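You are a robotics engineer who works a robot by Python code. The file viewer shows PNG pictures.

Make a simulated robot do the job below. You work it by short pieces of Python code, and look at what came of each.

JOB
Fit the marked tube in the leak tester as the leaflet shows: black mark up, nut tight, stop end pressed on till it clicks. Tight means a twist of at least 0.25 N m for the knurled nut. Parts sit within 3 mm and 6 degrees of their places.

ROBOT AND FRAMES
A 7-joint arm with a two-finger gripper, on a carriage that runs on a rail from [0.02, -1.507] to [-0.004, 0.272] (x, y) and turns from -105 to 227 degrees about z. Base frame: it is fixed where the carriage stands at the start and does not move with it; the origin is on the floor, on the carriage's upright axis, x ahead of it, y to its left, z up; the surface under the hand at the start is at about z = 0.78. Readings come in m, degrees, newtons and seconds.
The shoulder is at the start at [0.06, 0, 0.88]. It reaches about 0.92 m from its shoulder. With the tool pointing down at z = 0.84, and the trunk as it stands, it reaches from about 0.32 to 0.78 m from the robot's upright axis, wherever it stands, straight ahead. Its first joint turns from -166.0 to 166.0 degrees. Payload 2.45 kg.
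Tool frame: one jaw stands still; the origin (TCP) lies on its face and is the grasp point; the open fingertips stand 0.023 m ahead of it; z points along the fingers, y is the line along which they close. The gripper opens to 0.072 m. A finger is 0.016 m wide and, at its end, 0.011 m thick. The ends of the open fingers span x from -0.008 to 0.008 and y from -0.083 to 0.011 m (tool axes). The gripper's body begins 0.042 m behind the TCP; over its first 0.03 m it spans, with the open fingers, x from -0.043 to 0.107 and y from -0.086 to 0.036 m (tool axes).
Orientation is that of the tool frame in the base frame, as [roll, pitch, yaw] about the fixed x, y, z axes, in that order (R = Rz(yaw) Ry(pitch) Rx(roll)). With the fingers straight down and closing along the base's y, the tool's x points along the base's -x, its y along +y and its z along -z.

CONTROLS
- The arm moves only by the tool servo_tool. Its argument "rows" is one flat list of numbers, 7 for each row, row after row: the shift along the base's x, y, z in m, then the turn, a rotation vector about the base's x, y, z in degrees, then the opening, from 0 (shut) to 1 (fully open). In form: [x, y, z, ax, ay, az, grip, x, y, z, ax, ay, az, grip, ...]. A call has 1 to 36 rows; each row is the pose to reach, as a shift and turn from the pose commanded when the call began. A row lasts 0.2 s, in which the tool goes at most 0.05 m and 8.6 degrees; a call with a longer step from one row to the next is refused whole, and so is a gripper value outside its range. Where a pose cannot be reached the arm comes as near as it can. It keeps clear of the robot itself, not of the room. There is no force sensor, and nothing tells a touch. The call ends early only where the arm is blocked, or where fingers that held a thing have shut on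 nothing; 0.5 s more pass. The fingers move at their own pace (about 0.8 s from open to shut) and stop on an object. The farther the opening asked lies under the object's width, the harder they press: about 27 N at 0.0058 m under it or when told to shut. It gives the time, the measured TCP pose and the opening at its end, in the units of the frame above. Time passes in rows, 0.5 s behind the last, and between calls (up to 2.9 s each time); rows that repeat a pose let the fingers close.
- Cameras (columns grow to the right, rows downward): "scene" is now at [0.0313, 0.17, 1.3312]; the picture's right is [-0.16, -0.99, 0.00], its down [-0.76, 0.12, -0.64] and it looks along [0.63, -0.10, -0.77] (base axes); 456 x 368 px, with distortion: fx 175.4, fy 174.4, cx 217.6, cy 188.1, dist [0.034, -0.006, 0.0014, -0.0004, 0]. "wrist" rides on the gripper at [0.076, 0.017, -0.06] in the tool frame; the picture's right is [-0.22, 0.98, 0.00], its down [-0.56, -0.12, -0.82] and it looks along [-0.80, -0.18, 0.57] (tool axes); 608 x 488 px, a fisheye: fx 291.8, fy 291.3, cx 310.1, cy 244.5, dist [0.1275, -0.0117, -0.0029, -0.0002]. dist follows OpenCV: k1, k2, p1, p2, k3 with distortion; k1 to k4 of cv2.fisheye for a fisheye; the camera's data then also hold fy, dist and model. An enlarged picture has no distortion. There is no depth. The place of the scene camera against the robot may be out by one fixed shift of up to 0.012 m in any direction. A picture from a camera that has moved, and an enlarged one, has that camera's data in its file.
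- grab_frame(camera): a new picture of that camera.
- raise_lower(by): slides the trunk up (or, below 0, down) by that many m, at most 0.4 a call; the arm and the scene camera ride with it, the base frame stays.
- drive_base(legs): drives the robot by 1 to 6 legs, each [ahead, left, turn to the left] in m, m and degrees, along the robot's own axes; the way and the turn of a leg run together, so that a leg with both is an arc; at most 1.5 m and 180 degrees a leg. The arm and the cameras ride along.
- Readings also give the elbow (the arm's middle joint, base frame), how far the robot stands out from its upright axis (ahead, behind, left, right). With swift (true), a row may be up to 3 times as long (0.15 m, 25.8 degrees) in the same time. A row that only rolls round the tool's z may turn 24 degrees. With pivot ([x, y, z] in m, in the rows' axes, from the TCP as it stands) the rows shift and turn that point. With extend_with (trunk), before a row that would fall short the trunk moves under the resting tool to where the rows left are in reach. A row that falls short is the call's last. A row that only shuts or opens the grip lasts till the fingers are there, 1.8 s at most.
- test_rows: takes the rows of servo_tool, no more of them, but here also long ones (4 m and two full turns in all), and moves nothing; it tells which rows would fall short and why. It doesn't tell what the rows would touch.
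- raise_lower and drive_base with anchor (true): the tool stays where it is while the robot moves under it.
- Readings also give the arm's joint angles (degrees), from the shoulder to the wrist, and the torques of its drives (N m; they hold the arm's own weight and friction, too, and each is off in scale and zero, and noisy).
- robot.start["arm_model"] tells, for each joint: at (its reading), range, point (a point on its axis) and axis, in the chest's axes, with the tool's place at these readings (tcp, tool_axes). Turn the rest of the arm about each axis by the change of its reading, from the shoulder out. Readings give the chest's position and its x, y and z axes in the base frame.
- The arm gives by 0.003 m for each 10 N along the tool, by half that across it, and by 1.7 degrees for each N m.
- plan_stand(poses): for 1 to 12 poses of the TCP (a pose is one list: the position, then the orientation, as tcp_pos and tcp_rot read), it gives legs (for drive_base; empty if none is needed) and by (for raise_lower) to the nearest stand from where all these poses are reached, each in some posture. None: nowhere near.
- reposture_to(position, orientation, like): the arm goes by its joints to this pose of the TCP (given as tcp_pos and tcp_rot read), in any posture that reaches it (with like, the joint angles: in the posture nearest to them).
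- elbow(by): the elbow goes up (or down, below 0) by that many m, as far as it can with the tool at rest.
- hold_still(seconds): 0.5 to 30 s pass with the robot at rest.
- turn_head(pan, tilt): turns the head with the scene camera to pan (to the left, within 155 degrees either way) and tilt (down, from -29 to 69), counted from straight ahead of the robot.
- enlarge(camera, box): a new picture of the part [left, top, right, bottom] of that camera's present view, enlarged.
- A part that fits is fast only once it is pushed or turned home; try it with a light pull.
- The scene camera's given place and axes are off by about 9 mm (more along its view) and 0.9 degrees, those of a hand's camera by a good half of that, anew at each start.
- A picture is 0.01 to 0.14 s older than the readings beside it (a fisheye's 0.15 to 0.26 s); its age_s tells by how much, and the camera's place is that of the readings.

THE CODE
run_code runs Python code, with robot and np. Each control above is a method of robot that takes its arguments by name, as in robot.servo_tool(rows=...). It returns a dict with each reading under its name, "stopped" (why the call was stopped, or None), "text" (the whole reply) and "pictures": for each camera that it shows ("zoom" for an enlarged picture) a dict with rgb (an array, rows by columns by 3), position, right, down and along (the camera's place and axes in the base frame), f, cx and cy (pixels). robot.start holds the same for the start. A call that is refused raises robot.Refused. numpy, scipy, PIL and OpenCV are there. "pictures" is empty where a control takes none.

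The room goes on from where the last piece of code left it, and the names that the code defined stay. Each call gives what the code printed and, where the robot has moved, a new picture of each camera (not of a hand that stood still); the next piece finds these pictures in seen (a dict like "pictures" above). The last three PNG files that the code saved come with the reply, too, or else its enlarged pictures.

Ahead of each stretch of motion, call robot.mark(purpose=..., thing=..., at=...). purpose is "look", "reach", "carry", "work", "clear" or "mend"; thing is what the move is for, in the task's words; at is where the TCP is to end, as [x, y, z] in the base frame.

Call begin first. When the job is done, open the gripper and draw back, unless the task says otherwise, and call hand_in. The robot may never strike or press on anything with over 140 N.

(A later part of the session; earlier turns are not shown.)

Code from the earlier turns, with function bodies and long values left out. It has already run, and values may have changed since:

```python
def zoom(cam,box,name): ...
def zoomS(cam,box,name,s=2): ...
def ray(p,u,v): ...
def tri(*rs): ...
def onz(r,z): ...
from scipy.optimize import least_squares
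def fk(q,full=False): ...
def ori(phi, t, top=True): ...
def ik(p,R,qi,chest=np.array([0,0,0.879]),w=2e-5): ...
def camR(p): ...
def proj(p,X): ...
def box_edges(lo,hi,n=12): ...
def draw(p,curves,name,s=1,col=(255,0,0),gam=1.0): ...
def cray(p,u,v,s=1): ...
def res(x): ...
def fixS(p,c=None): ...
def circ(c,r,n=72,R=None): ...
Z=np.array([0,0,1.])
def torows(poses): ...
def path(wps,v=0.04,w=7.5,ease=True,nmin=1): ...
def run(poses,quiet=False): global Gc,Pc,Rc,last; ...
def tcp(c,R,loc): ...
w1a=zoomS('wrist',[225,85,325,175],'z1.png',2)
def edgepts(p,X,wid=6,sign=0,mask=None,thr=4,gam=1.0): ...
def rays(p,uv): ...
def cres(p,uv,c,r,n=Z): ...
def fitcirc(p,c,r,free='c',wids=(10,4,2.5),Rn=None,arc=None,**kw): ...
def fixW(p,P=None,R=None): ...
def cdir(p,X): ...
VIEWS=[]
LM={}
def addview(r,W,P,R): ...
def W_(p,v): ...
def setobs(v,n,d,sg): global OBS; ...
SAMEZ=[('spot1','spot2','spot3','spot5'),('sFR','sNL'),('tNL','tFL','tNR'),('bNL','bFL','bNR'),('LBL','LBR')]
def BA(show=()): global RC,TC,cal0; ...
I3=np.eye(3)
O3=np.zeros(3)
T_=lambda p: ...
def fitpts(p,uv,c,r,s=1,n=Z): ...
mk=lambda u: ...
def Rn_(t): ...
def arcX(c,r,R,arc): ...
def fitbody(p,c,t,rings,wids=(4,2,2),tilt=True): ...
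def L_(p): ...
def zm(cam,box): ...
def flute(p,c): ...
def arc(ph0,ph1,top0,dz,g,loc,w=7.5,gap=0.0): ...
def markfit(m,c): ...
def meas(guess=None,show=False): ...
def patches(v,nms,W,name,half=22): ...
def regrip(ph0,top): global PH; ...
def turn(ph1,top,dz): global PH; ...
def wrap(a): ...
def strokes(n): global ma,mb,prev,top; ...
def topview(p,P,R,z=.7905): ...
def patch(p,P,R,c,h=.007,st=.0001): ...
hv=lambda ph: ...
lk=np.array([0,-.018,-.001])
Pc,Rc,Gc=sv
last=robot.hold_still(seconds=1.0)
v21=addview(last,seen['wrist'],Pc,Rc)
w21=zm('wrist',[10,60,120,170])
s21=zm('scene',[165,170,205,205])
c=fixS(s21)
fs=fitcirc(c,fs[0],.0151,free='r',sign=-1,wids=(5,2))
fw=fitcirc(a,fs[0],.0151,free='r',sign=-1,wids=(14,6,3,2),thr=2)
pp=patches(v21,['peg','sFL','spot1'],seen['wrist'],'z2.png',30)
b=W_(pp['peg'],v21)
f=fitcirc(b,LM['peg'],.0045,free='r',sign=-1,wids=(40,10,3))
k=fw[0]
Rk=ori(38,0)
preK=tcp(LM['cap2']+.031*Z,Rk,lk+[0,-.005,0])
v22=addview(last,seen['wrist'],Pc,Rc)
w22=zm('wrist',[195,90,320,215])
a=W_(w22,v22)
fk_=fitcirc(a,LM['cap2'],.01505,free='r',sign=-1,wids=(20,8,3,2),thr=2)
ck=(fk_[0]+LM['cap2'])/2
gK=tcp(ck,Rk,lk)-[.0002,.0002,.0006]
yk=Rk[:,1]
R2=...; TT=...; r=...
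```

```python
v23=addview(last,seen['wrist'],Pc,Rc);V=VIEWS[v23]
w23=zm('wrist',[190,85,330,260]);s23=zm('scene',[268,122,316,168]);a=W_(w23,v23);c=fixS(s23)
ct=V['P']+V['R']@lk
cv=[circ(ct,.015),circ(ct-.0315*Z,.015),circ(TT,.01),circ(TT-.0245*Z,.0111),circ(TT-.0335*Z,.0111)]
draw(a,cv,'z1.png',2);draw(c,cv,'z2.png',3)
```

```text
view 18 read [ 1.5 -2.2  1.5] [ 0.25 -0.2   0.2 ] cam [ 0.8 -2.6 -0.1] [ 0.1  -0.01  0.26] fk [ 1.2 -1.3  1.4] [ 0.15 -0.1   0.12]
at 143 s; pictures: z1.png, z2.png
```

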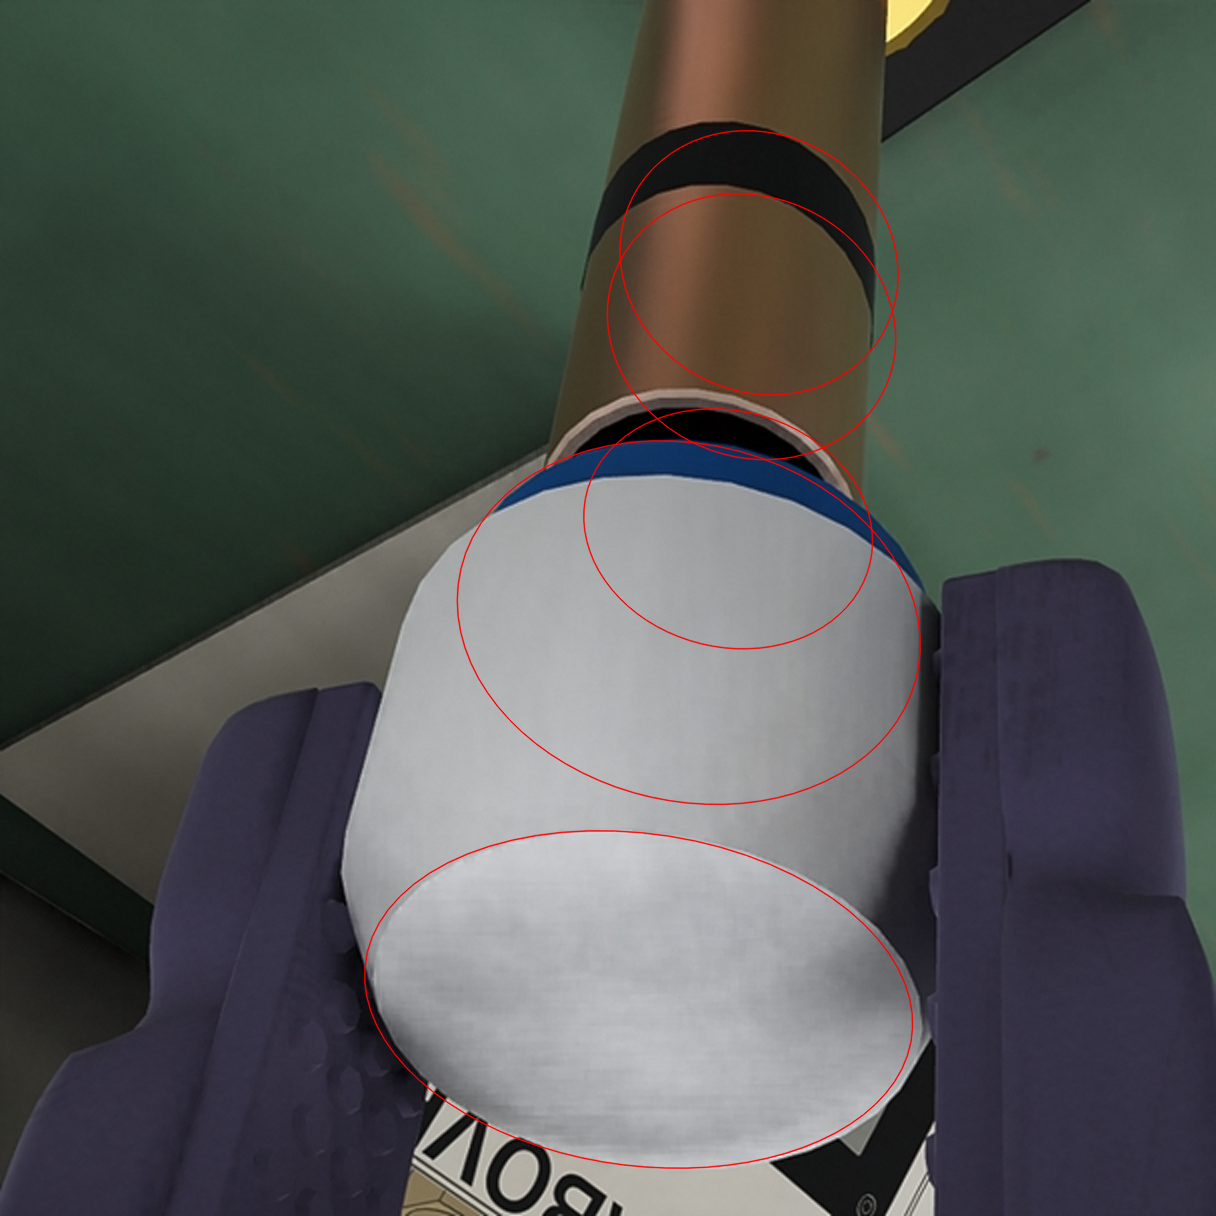

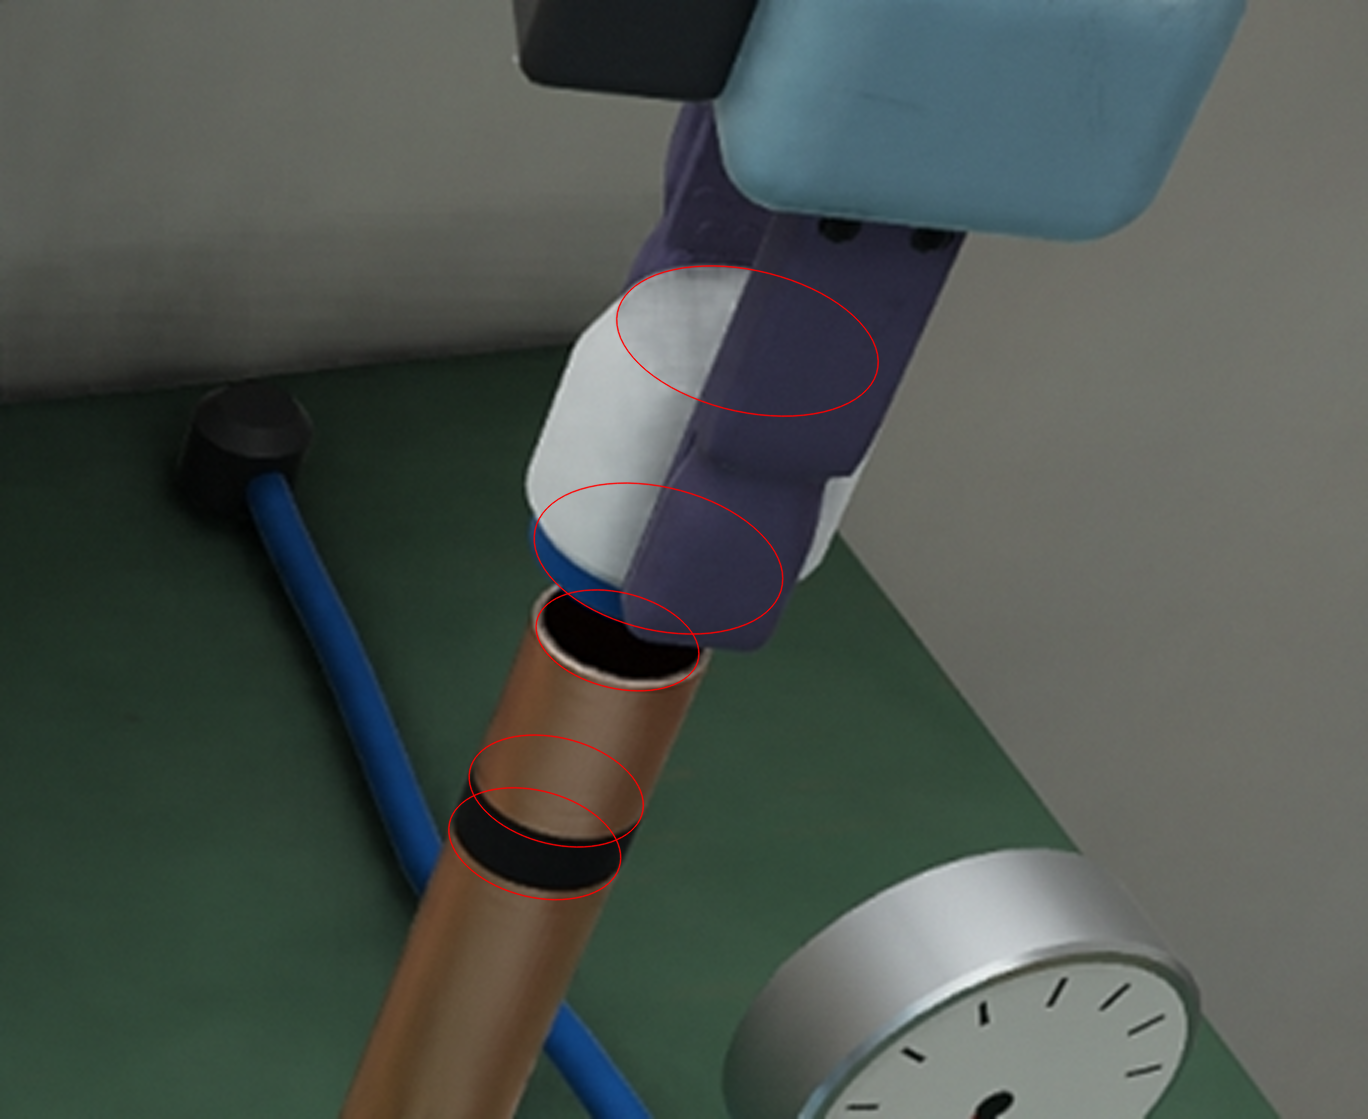

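```python
a1=W_(w1a,1);t1=fitcirc(a1,LM['tube0'],.01,sign=1,wids=(4,2))[0];MG=[]
for h_,sg in ((.0245,-1),(.0335,1)):
    x=np.array([h_,.0111])
    for wid in (8,3):
        u=edgepts(a1,arcX(t1-x[0]*Z,x[1],I3,(175,315)),wid,sg)
        s=least_squares(lambda x:1000*cres(a1,u,t1-x[0]*Z,x[1]),x,loss='cauchy',f_scale=.1);x=s.x
    print(x,len(u));MG.append(x)
def tubefit(a,c0,az,withtop=False):
    rg=[(-MG[0][0],MG[0][1],(az-72,az+72),-1,None),(-MG[1][0],MG[1][1],(az-72,az+72),1,None)]+([(0,.01,(az-45,az+45),1,None)] if withtop else [])
    return fitbody(a,c0,[0,0],rg,tilt=False,wids=(6,3,2))
c1=fitpts(a,[(600,226),(712,185),(800,207),(865,285),(650,195)],TT-.0245*Z,.0111,2)+MG[0][0]*Z
c1=onz(ray(a,728/2,316/2),TT[2]-.0245)+.0245*Z
ft=tubefit(a,c1,225,True);print('tube',ft)
rk=.01495
fc=fitbody(a,ct,[0,0],[(0,rk,(0,360),0,None)],wids=(6,3,2));print('cap',fc,np.degrees(fc[1]))
fc0=fitbody(a,ct,[0,0],[(0,rk,(0,360),0,None)],wids=(6,3,2),tilt=False);print('cap',fc0,V['R'].T@(fc0[0]-V['P']))
# blue ring geometry from the table view
a2=W_(w22,v22);t2=fitcirc(a2,fk_[0],rk,sign=-1,wids=(3,2),thr=2)[0]
u=edgepts(a2,arcX(t2-.0315*Z,.015,I3,(163,223)),4,0,thr=1,gam=.5);s=least_squares(lambda x:1000*cres(a2,u,t2-x[0]*Z,.015),[.0315],loss='cauchy',f_scale=.1);hk=s.x[0];print('h',hk,len(u),t2)
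fc2=fitbody(a,fc0[0],[0,0],[(0,rk,(0,360),0,None),(-hk,.015,(180,270),0,None)],wids=(3,2,2));print('cap+ring',fc2,np.degrees(fc2[1]),V['R'].T@(fc2[0]-V['P']))
n=Rn_(fc2[1]);cb=fc2[0]-hk*n[:,2];print('wrist: tube - cap bottom',ft[0]-cb)
fts=fitbody(c,TT,[0,0],[(0,.01,(70,220),1,None),(-MG[0][0],MG[0][1],(80,205),-1,None),(-MG[1][0],MG[1][1],(80,205),1,None)],tilt=False,wids=(4,2,2));print('scene tube',onz((c['position'],fts[0]-c['position']),ft[0][2]))
draw(a,[circ(fc2[0],rk,R=n),circ(cb,.015,R=n),circ(ft[0],.01),circ(ft[0]-MG[0][0]*Z,MG[0][1])],'z1.png',2)
draw(c,[circ(fc2[0],rk,R=n),circ(cb,.015,R=n),circ(fc2[0]-.007*Z,.018),circ(fc2[0]-.0248*Z,.018),circ(ft[0],.01)],'z2.png',3)
```

```text
[0.0252 0.0112] 70
[0.0342 0.0112] 70
tube (array([ 0.4378, -0.1213,  0.9699]), array([ 0., -0.]), 0.077, [72, 72, 44])
cap (array([ 0.4351, -0.1229,  1.0174]), array([0.0042, 0.002 ]), 0.024, [177]) [0.2397 0.1173]
cap (array([ 0.435 , -0.1229,  1.0174]), array([0., 0.]), 0.033, [177]) [ 0.0003 -0.0173 -0.0015]
h 0.03165032213564561 30 [0.4711 0.2165 0.8106]
cap+ring (array([ 0.4351, -0.1228,  1.0173]), array([0.005 , 0.0013]), 0.025, [177, 44]) [0.2853 0.0717] [ 0.0002 -0.0174 -0.0013]
wrist: tube - cap bottom [ 0.0027  0.0014 -0.0157]
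scene tube [ 0.4408 -0.1259  0.9699]
at 143 s; pictures: z1.png, z2.png
```

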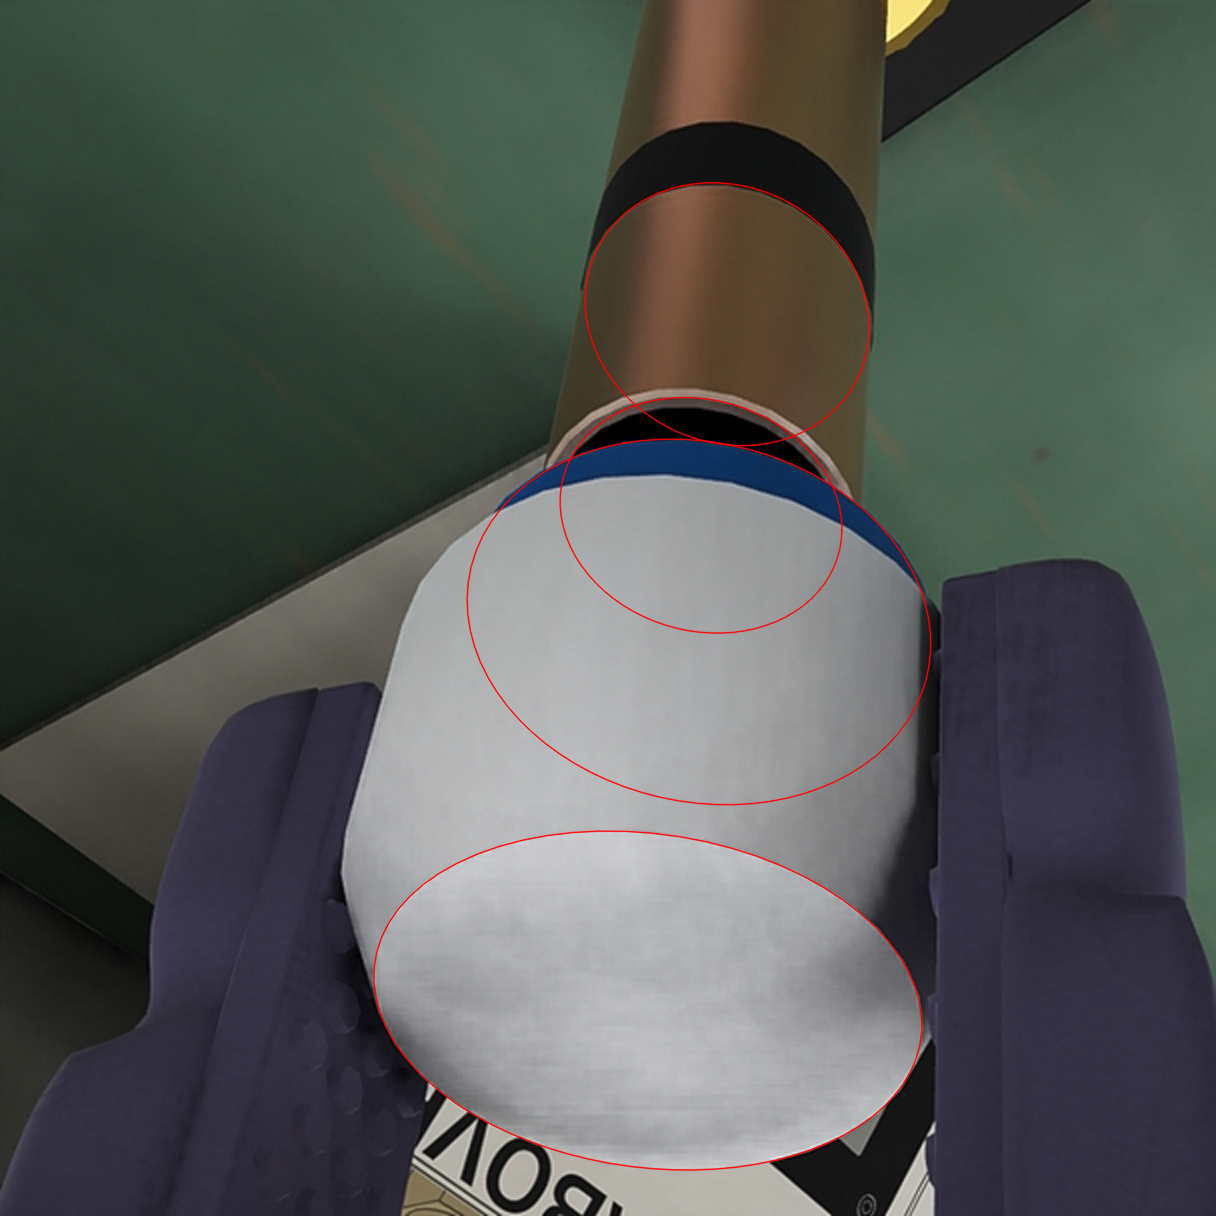

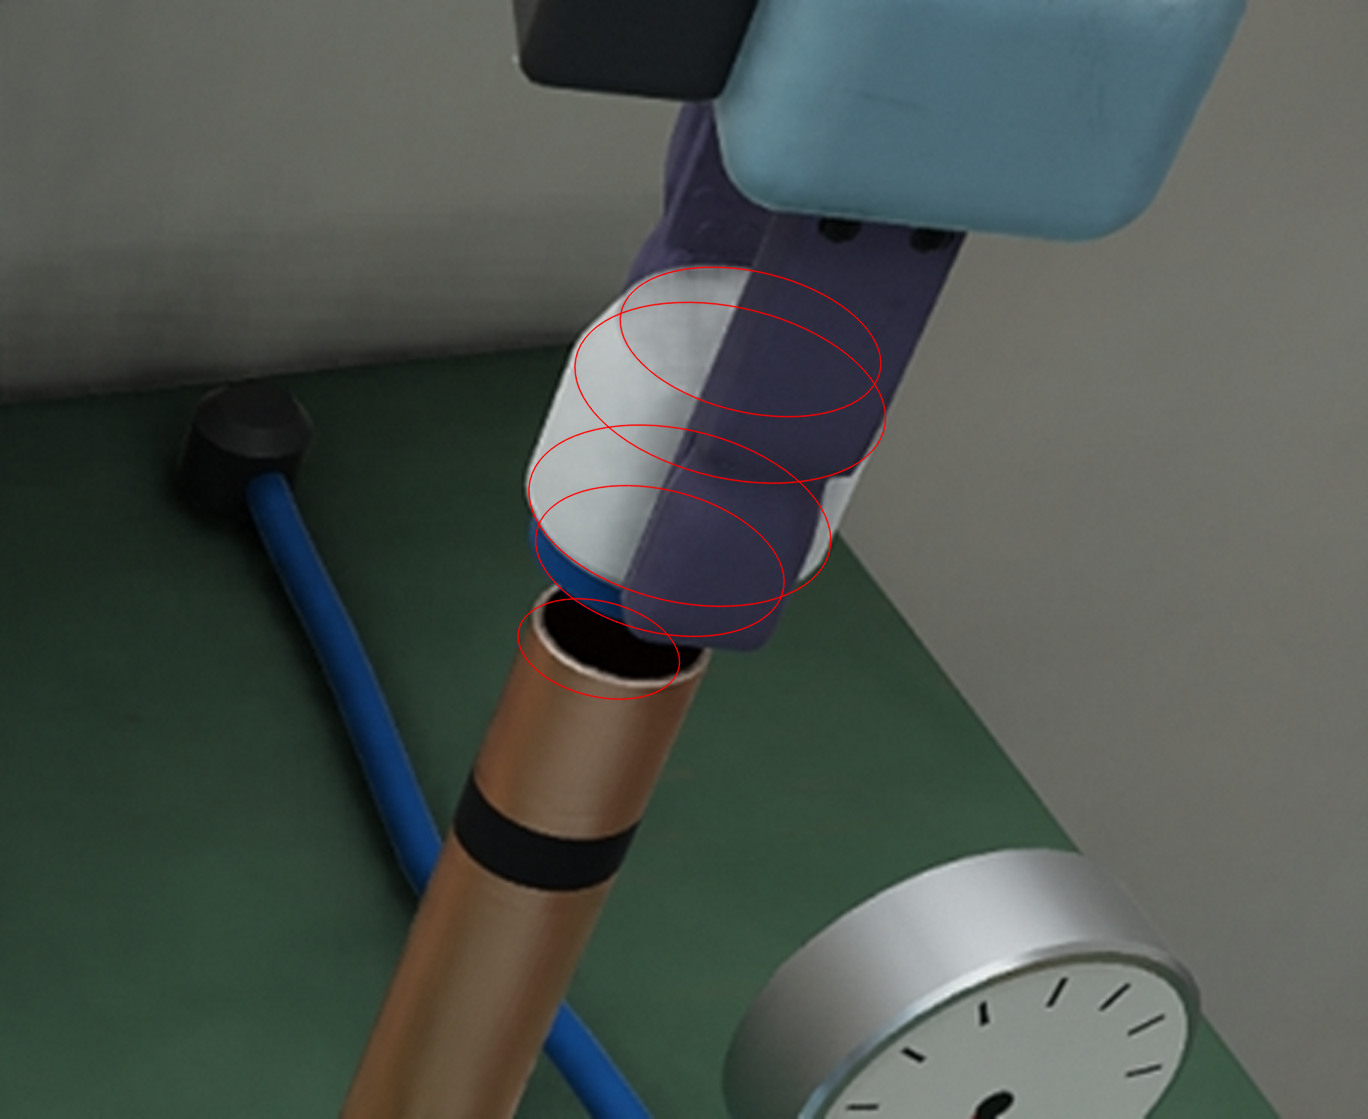

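```python
ktl=V['R'].T@(fc2[0]-V['P']);kbl=V['R'].T@(cb-V['P'])
print('mark only',tubefit(a,c1,225))
e=Pc+[.0001,.0007,-.0088];p1=Pc.copy()
robot.mark(purpose='carry',thing='stop end',at=e.tolist())
r=run([(p1+(e-p1)*u,R2,0) for u in (.4,.78,.97,1)])
v24=addview(last,robot.grab_frame(camera='wrist')['pictures']['wrist'],Pc,Rc);V=VIEWS[v24]
w24=zm('wrist',[225,80,325,180]);s24=zm('scene',[268,122,316,168]);a=W_(w24,v24);c=fixS(s24)
TT=np.array([.4354,-.1218,.9745])
ft=tubefit(a,TT,225);ft=tubefit(a,ft[0],225);cb=V['P']+V['R']@kbl;print(ft,'tube - cap bottom',ft[0]-cb)
ct=V['P']+V['R']@ktl
cv=[circ(cb,.015),circ(ft[0]-MG[0][0]*Z,MG[0][1]),circ(ft[0]-MG[1][0]*Z,MG[1][1]),circ(ct-.0248*Z,.018)]
draw(a,cv,'z1.png',2);draw(c,cv,'z2.png',3)
```

```text
mark only (array([ 0.4364, -0.1227,  0.9741]), array([0., 0.]), 0.015, [72, 72])
t 144.5 cmd [ 0.4182 -0.1144  1.0067] err mm [ 0.5 -0.3  1.9] deg [ 0.25 -0.2   0.1 ] grip 0.0343
  q [9.8, 3.5, -8.4, 109.8, -21.6, 78.8, -110.8] tau [0.26, -10.65, -0.26, -9.43, 0.03, -0.18, 0.01] chest [0.0004, 0.0001, 0.8801]
view 19 read [ 0.5 -0.3  1.9] [ 0.25 -0.2   0.1 ] cam [-1.   0.3  0.5] [-0.01 -0.22  0.19] fk [0.3 0.4 1.9] [ 0.14 -0.11 -0.01]
(array([ 0.4353, -0.121 ,  0.974 ]), array([-0.,  0.]), 0.017, [72, 72]) tube - cap bottom [ 0.001  -0.0006 -0.0032]
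at 144 s; pictures: scene, wrist, z1.png, z2.png
```

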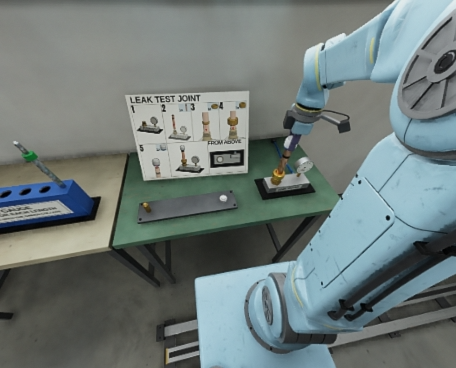

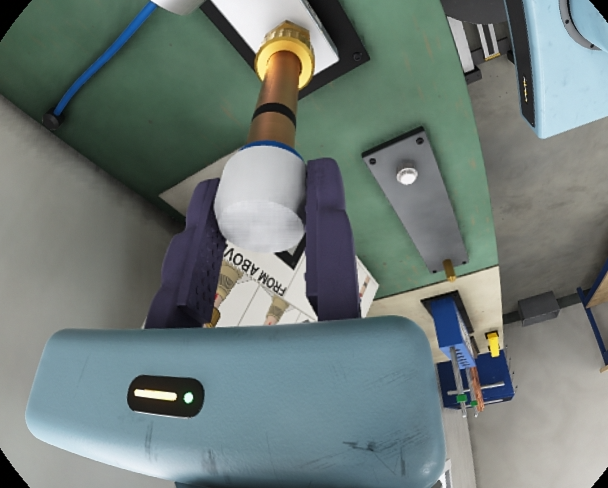

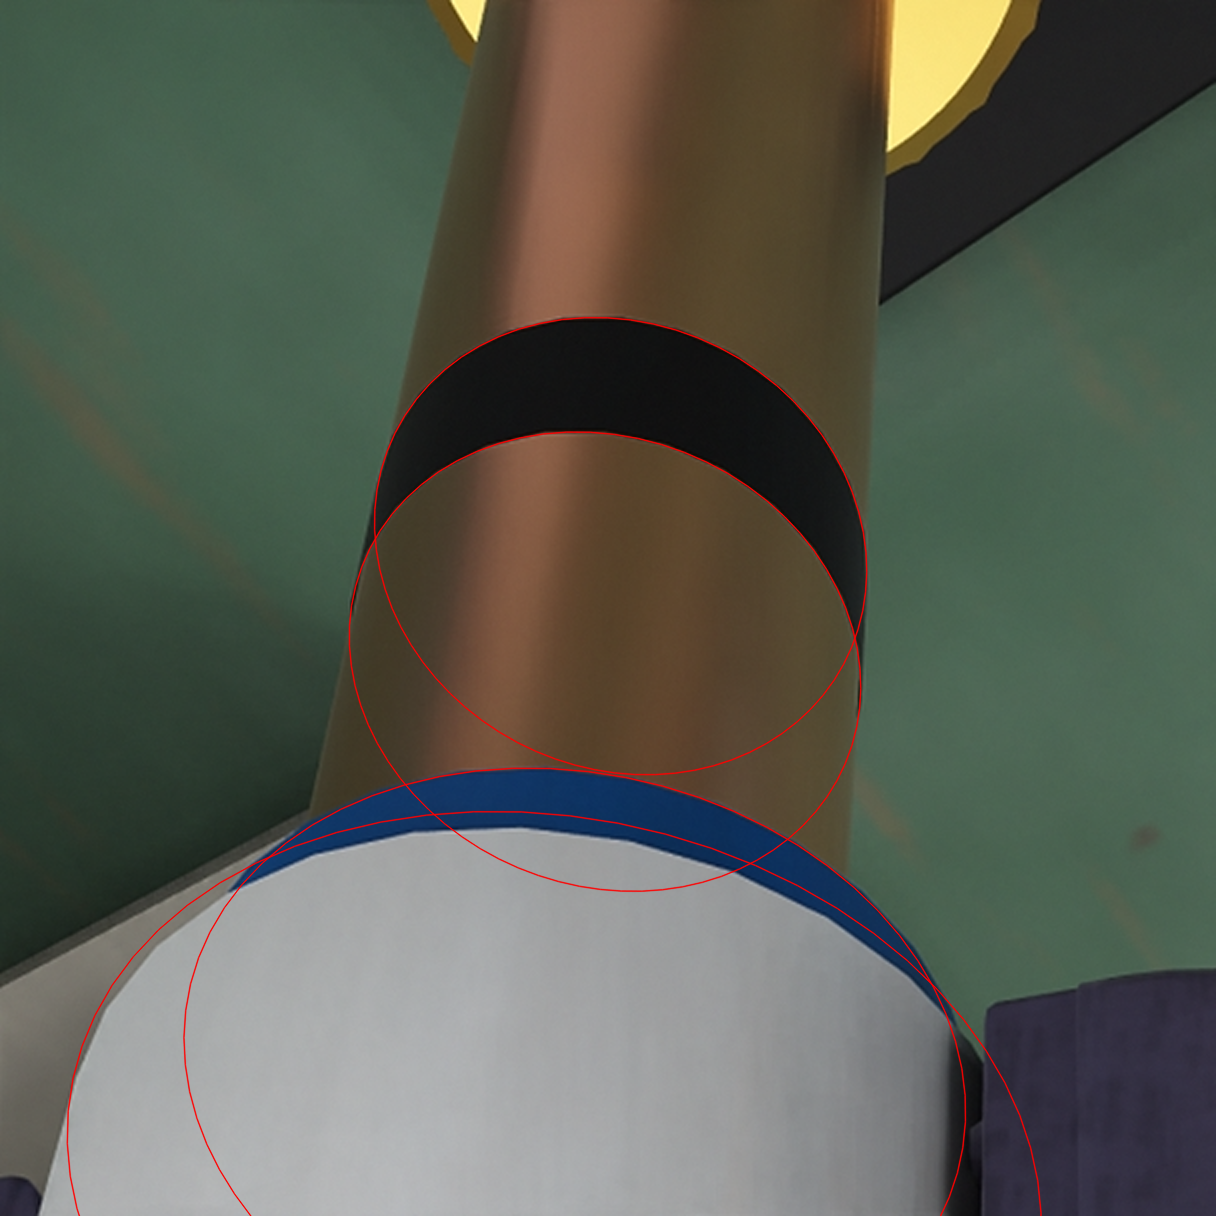

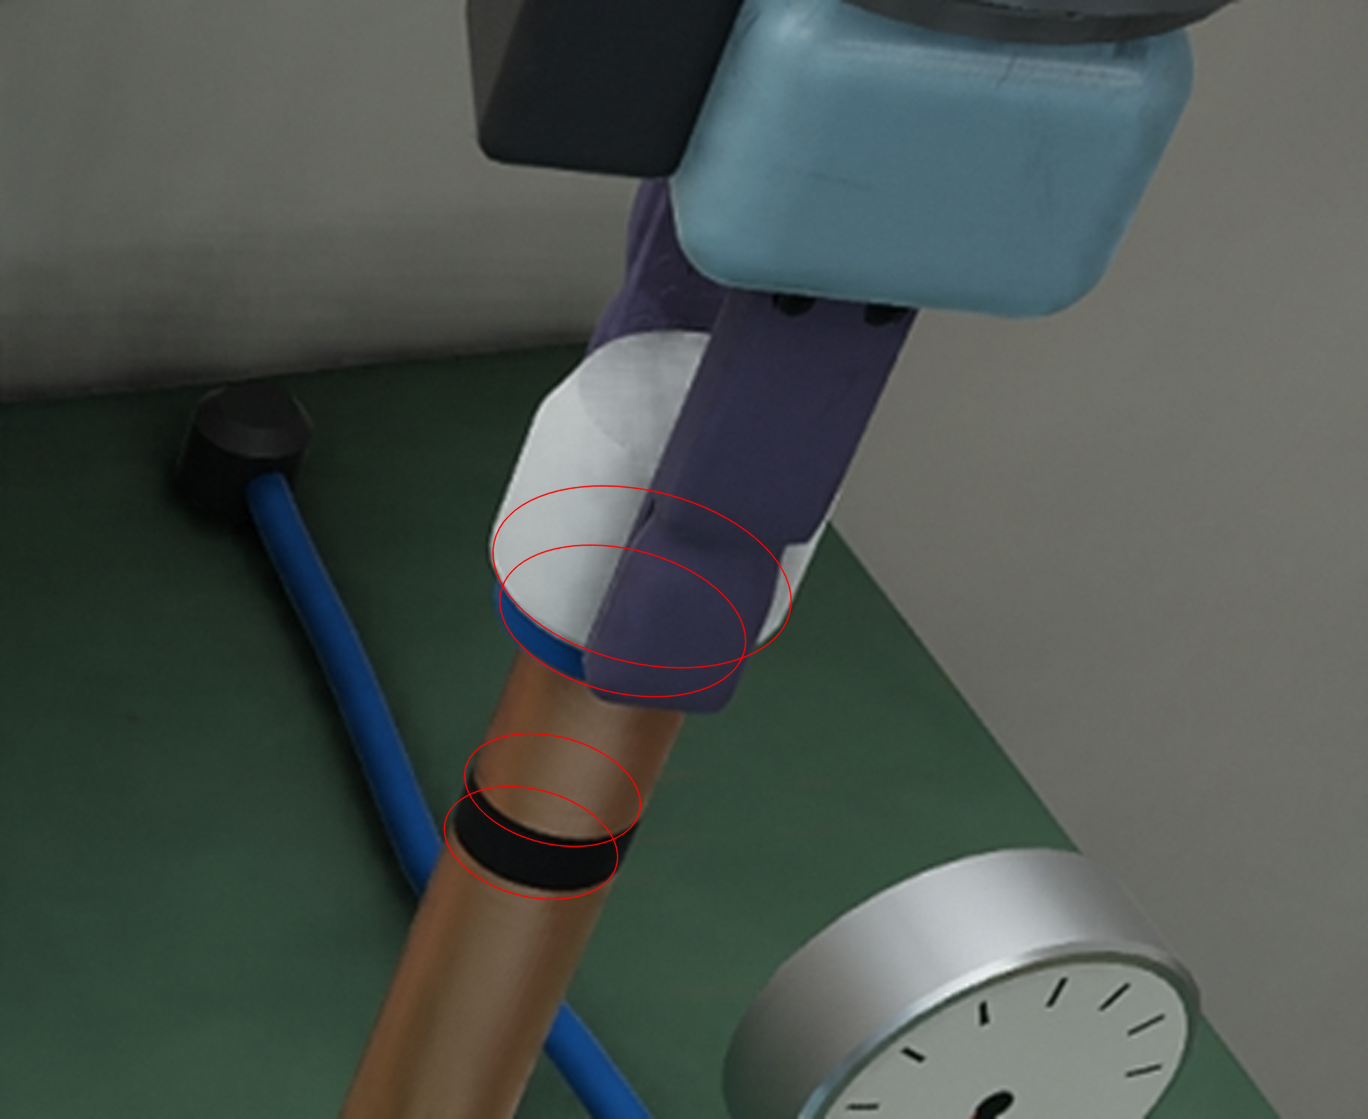

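```python
def capmeas(ins,show=True):
    a=fixW(zm('wrist',[190,85,330,260]),O3,R2);n_=fixW(zm('wrist',[235,15,335,115]),O3,R2)
    fc=fitbody(a,R2@ktl,[0,0],[(0,rk,(0,360),0,None),(-hk,.015,(180,270),0,None)],wids=(8,3,2))
    g=R2@kbl+(ins-.106)*Z
    fn=fitbody(n_,g,[0,0],[(0,.018464,(130,320),-1,None),(0,.012144,(150,300),1,None)],tilt=False,wids=(10,5,3,2))
    print('  cap in hand mm',(1000*(fc[0]-R2@ktl)).round(2),np.degrees(fc[1]).round(2),fc[2:],'cap top - nut top',(1000*(fc[0]-fn[0])).round(2),fn[2:])
    if show:draw(a,[circ(fc[0],rk)],'z1.png',2);draw(n_,[circ(fn[0],.018464)],'z2.png',1)
    return fc,fn
k0=capmeas(-.0032,False)
e=Pc+[.00065,-.0009,-.0032]
robot.mark(purpose='work',thing='stop end',at=(e-.027*Z).tolist())
r=run([(e+z*Z,R2,0) for z in (.0016,.0003,-.0012,-.0035,-.006)]);k1=capmeas(.005)
went=(k0[0][0]-k0[1][0])[2]-(k1[0][0]-k1[1][0])[2];print('went',went);E0=e.copy()
if went>.0065:
    r=run(path([(E0-.029*Z,R2,0)],v=.004));k2=capmeas(.022)
s25=zoomS('scene',[262,122,318,190],'z3.png',2)
```

```text
cap in hand mm [ 0.02  0.03 -0.03] [0.19 0.16] (0.027, [177, 45]) cap top - nut top [  0.22   1.   139.62] (0.006, [95, 75])
t 145.8 cmd [ 0.4188 -0.1153  0.9975] err mm [0.6 0.  0.9] deg [ 0.25 -0.2   0.1 ] grip 0.0343
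  q [9.9, 4.1, -8.4, 111.0, -20.7, 76.7, -110.2] tau [-0.05, -11.72, 0.06, -9.06, 0.04, -0.21, 0.12] chest [0.0004, 0.0001, 0.8801]
  cap in hand mm [ 0.03  0.03 -0.04] [0.19 0.16] (0.025, [177, 45]) cap top - nut top [  0.83   1.18 131.41] (0.007, [95, 75])
went 0.008209111515514261
t 147.6 cmd [ 0.4188 -0.1153  0.9745] err mm [ 0.4 -0.7  7.2] deg [-0.11 -0.6  -0.  ] grip 0.0343
  q [10.0, 4.8, -8.5, 113.1, -19.2, 72.6, -108.9] tau [-0.51, -4.94, 0.46, -2.4, 0.1, -0.13, 0.04] chest [-0.0001, 0.0002, 0.8803]
  cap in hand mm [0.03 0.01 0.01] [0.14 0.26] (0.022, [179, 45]) cap top - nut top [  1.32  -0.07 114.79] (0.012, [95, 75])
at 148 s; pictures: scene, wrist, z1.png, z2.png, z3.png
```

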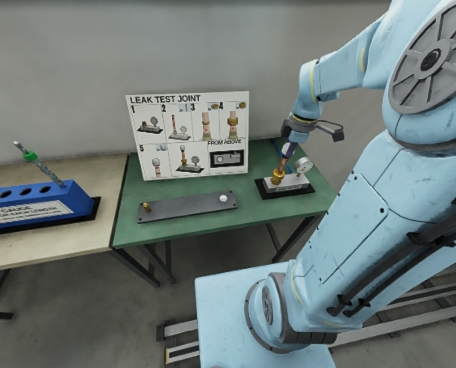

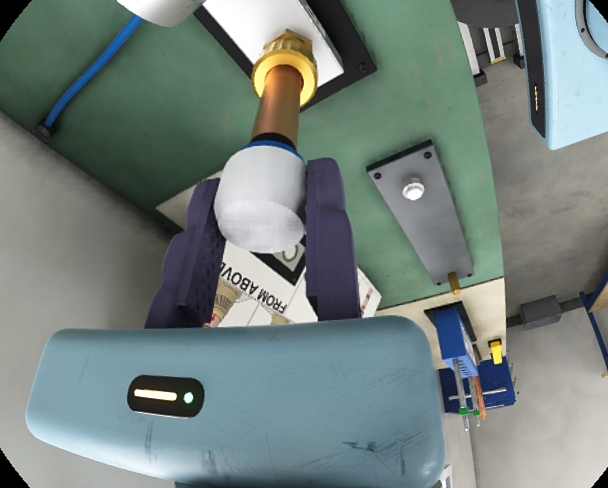

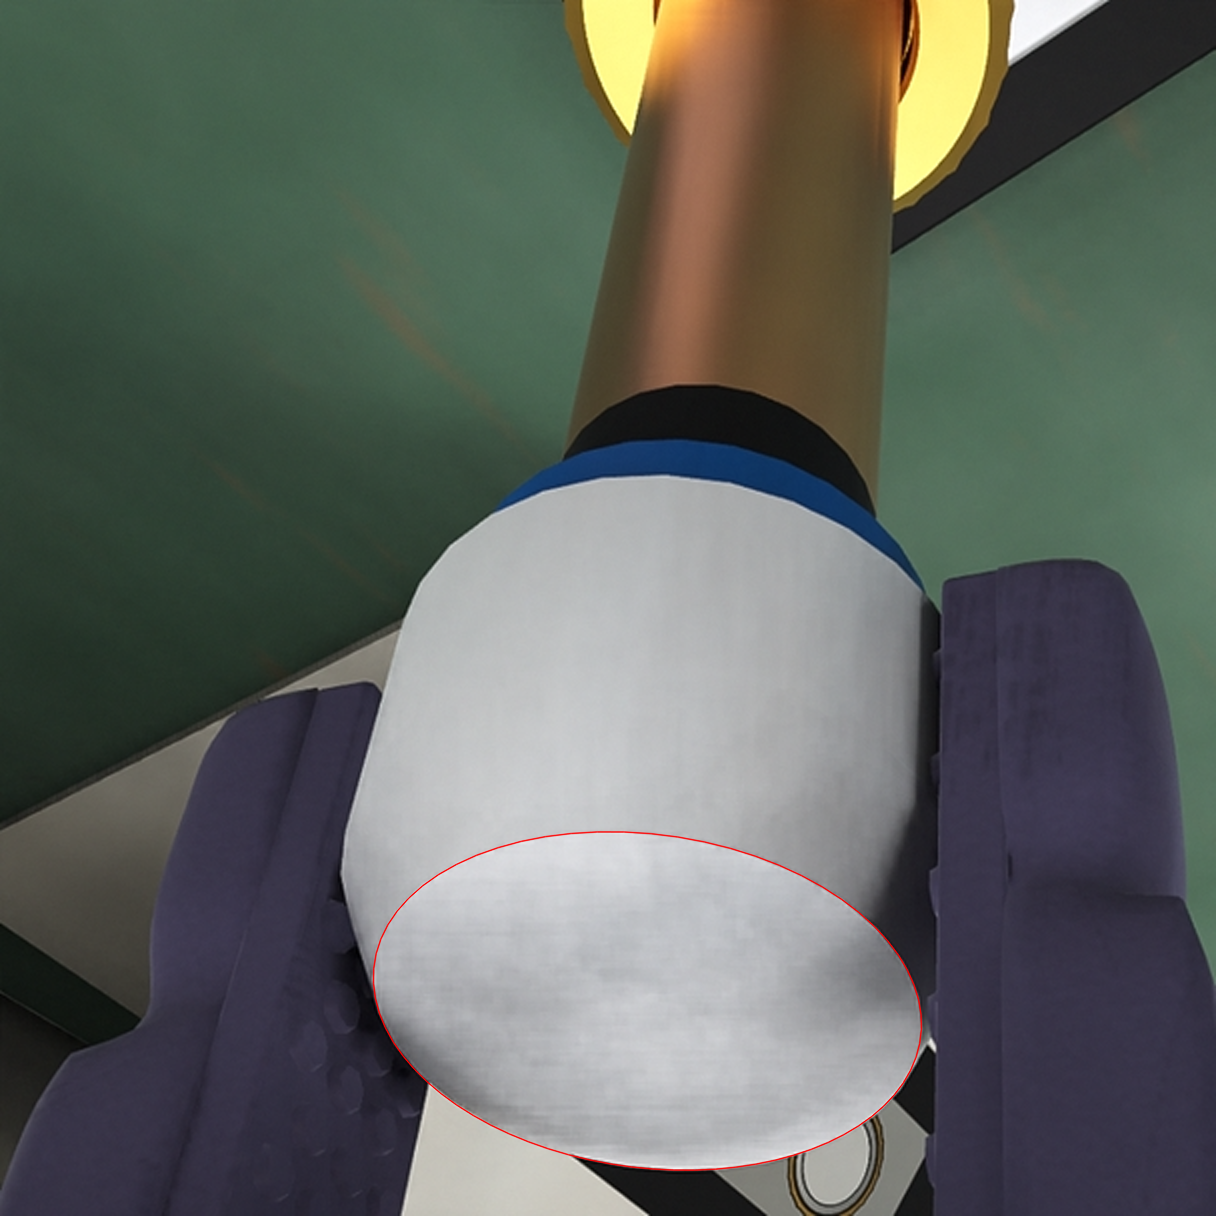

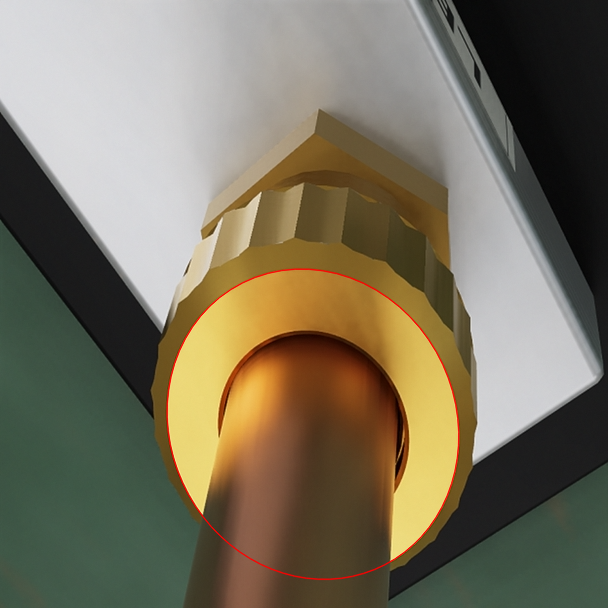

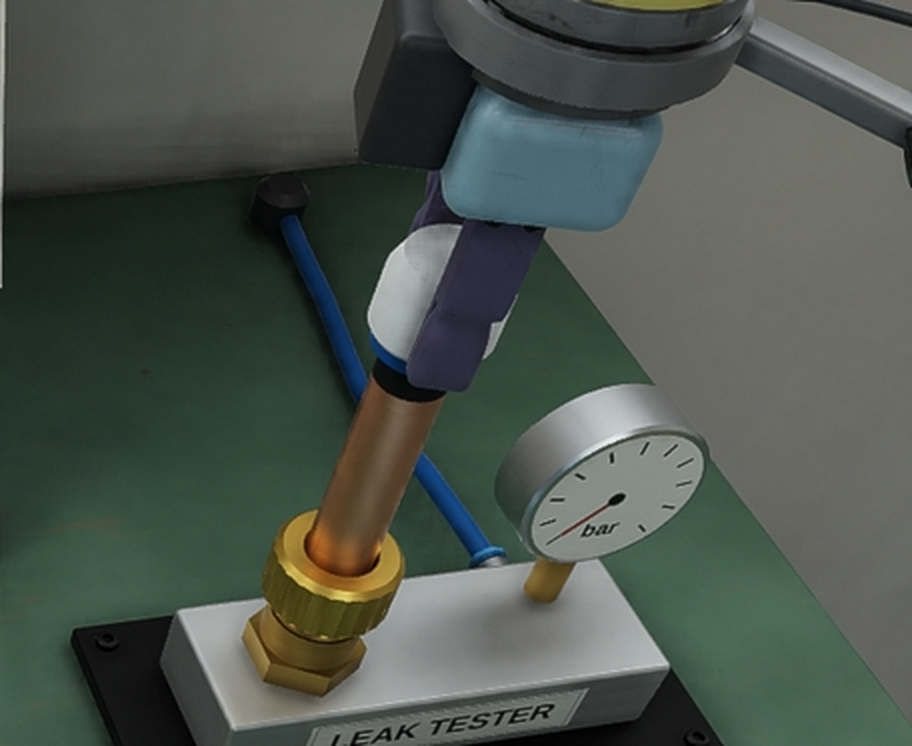

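```python
robot.mark(purpose='work',thing='stop end',at=(E0-.025*Z).tolist())
r=run([(E0-z*Z,R2,0) for z in (.031,.033,.0345,.035)]);k3=capmeas(.024)
s25=zoomS('scene',[262,122,318,190],'z3.png',2)
```

```text
t 148.5 cmd [ 0.4188 -0.1153  0.9685] err mm [ 1.  -0.8 11.4] deg [ 0.02 -0.54 -0.  ] grip 0.0343
  q [10.1, 5.0, -8.5, 113.5, -18.8, 71.9, -108.8] tau [0.27, -3.44, 0.35, -1.73, -0.04, -0.28, 0.02] chest [-0.0018, -0.0007, 0.8797]
  cap in hand mm [-1.45 -1.46  1.81] [ 1.83 -2.1 ] (0.119, [70, 7]) cap top - nut top [ -0.    -1.65 113.84] (0.012, [95, 75])
at 149 s; pictures: scene, wrist, z1.png, z2.png, z3.png
```

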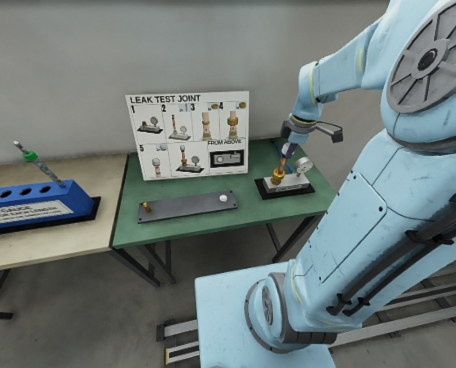

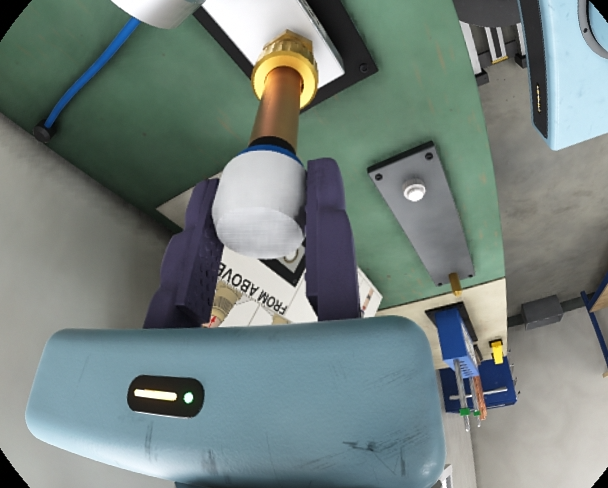

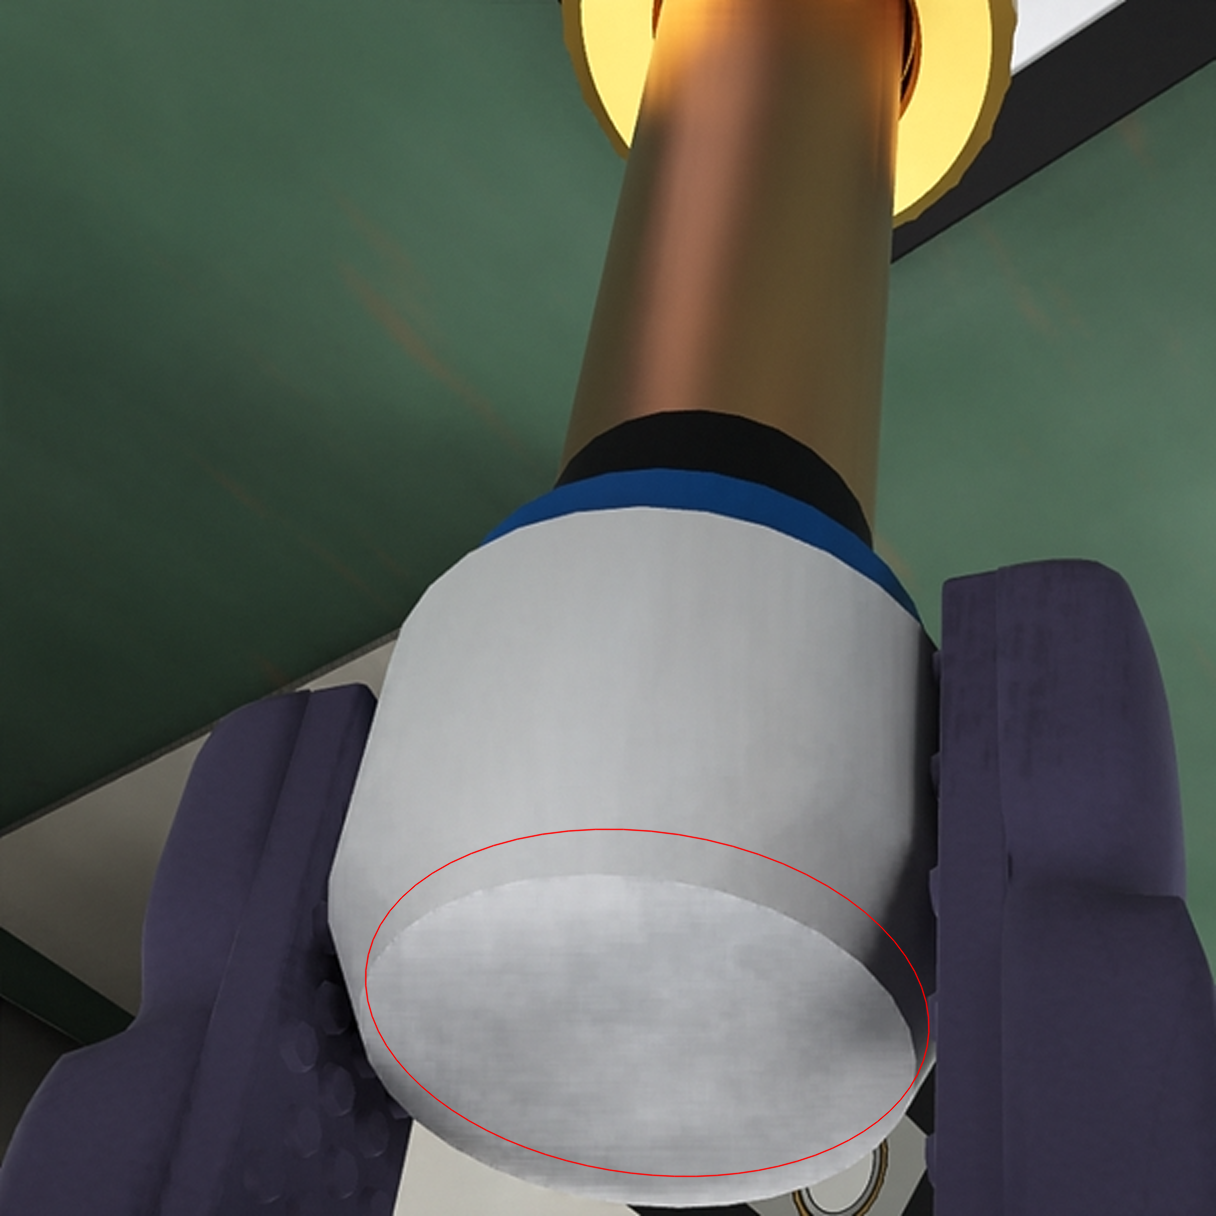

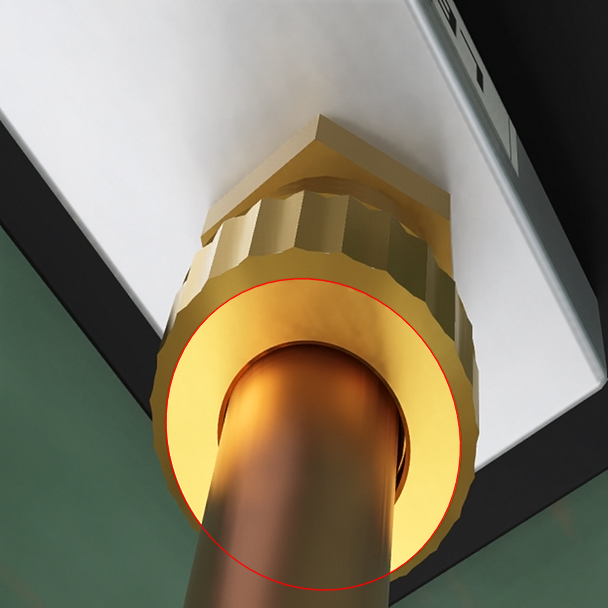

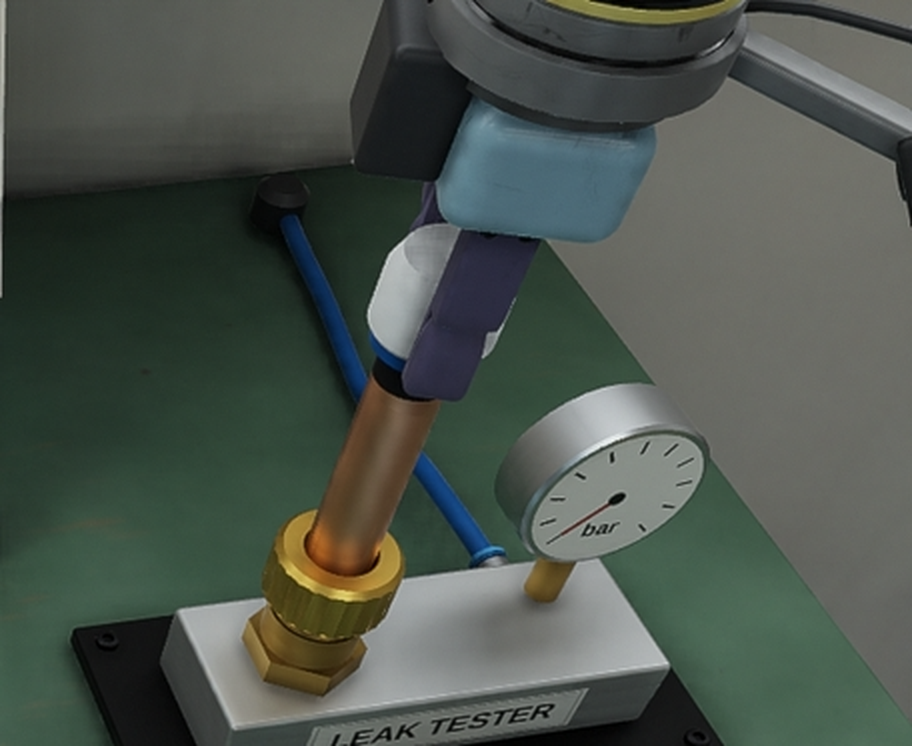

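```python
a=fixW(zm('wrist',[190,85,330,260]),O3,R2)
c0=fitpts(a,[(362,1020),(600,875),(917,1070),(680,1207),(800,912),(450,1145)],R2@ktl,rk,2)
fc=fitbody(a,c0,[0,0],[(0,rk,(0,360),0,None),(-hk,.015,(180,270),0,None)],wids=(5,3,2));print(fc,1000*(fc[0]-R2@ktl))
c1=fitpts(a,[(570,472),(695,410),(790,437),(860,505),(625,425)],fc[0]-.044*Z,MG[1][1],2)
fm=fitbody(a,c1,[0,0],[(0,MG[1][1],(160,290),1,None)],tilt=False,wids=(3,2));print(fm,'cap top above mark low edge',1000*(fc[0]-fm[0]),'insertion',1000*(fm[0][2]+MG[1][0]-(fc[0][2]-hk)))
L1=zoomS('scene',[171,142,199,170],'z1.png',3)
L2=zoomS('scene',[143,153,171,181],'z2.png',2)
```

```text
(array([ 0.0166, -0.0061,  0.004 ]), array([0.0025, 0.0081]), 0.025, [164, 45]) [ 0.354  -0.0349  2.686 ]
(array([ 0.0167, -0.0056, -0.0398]), array([0., 0.]), 0.015, [65]) cap top above mark low edge [-0.0905 -0.5051 43.8144] insertion 22.047053225514077
at 149 s; pictures: z1.png, z2.png
```

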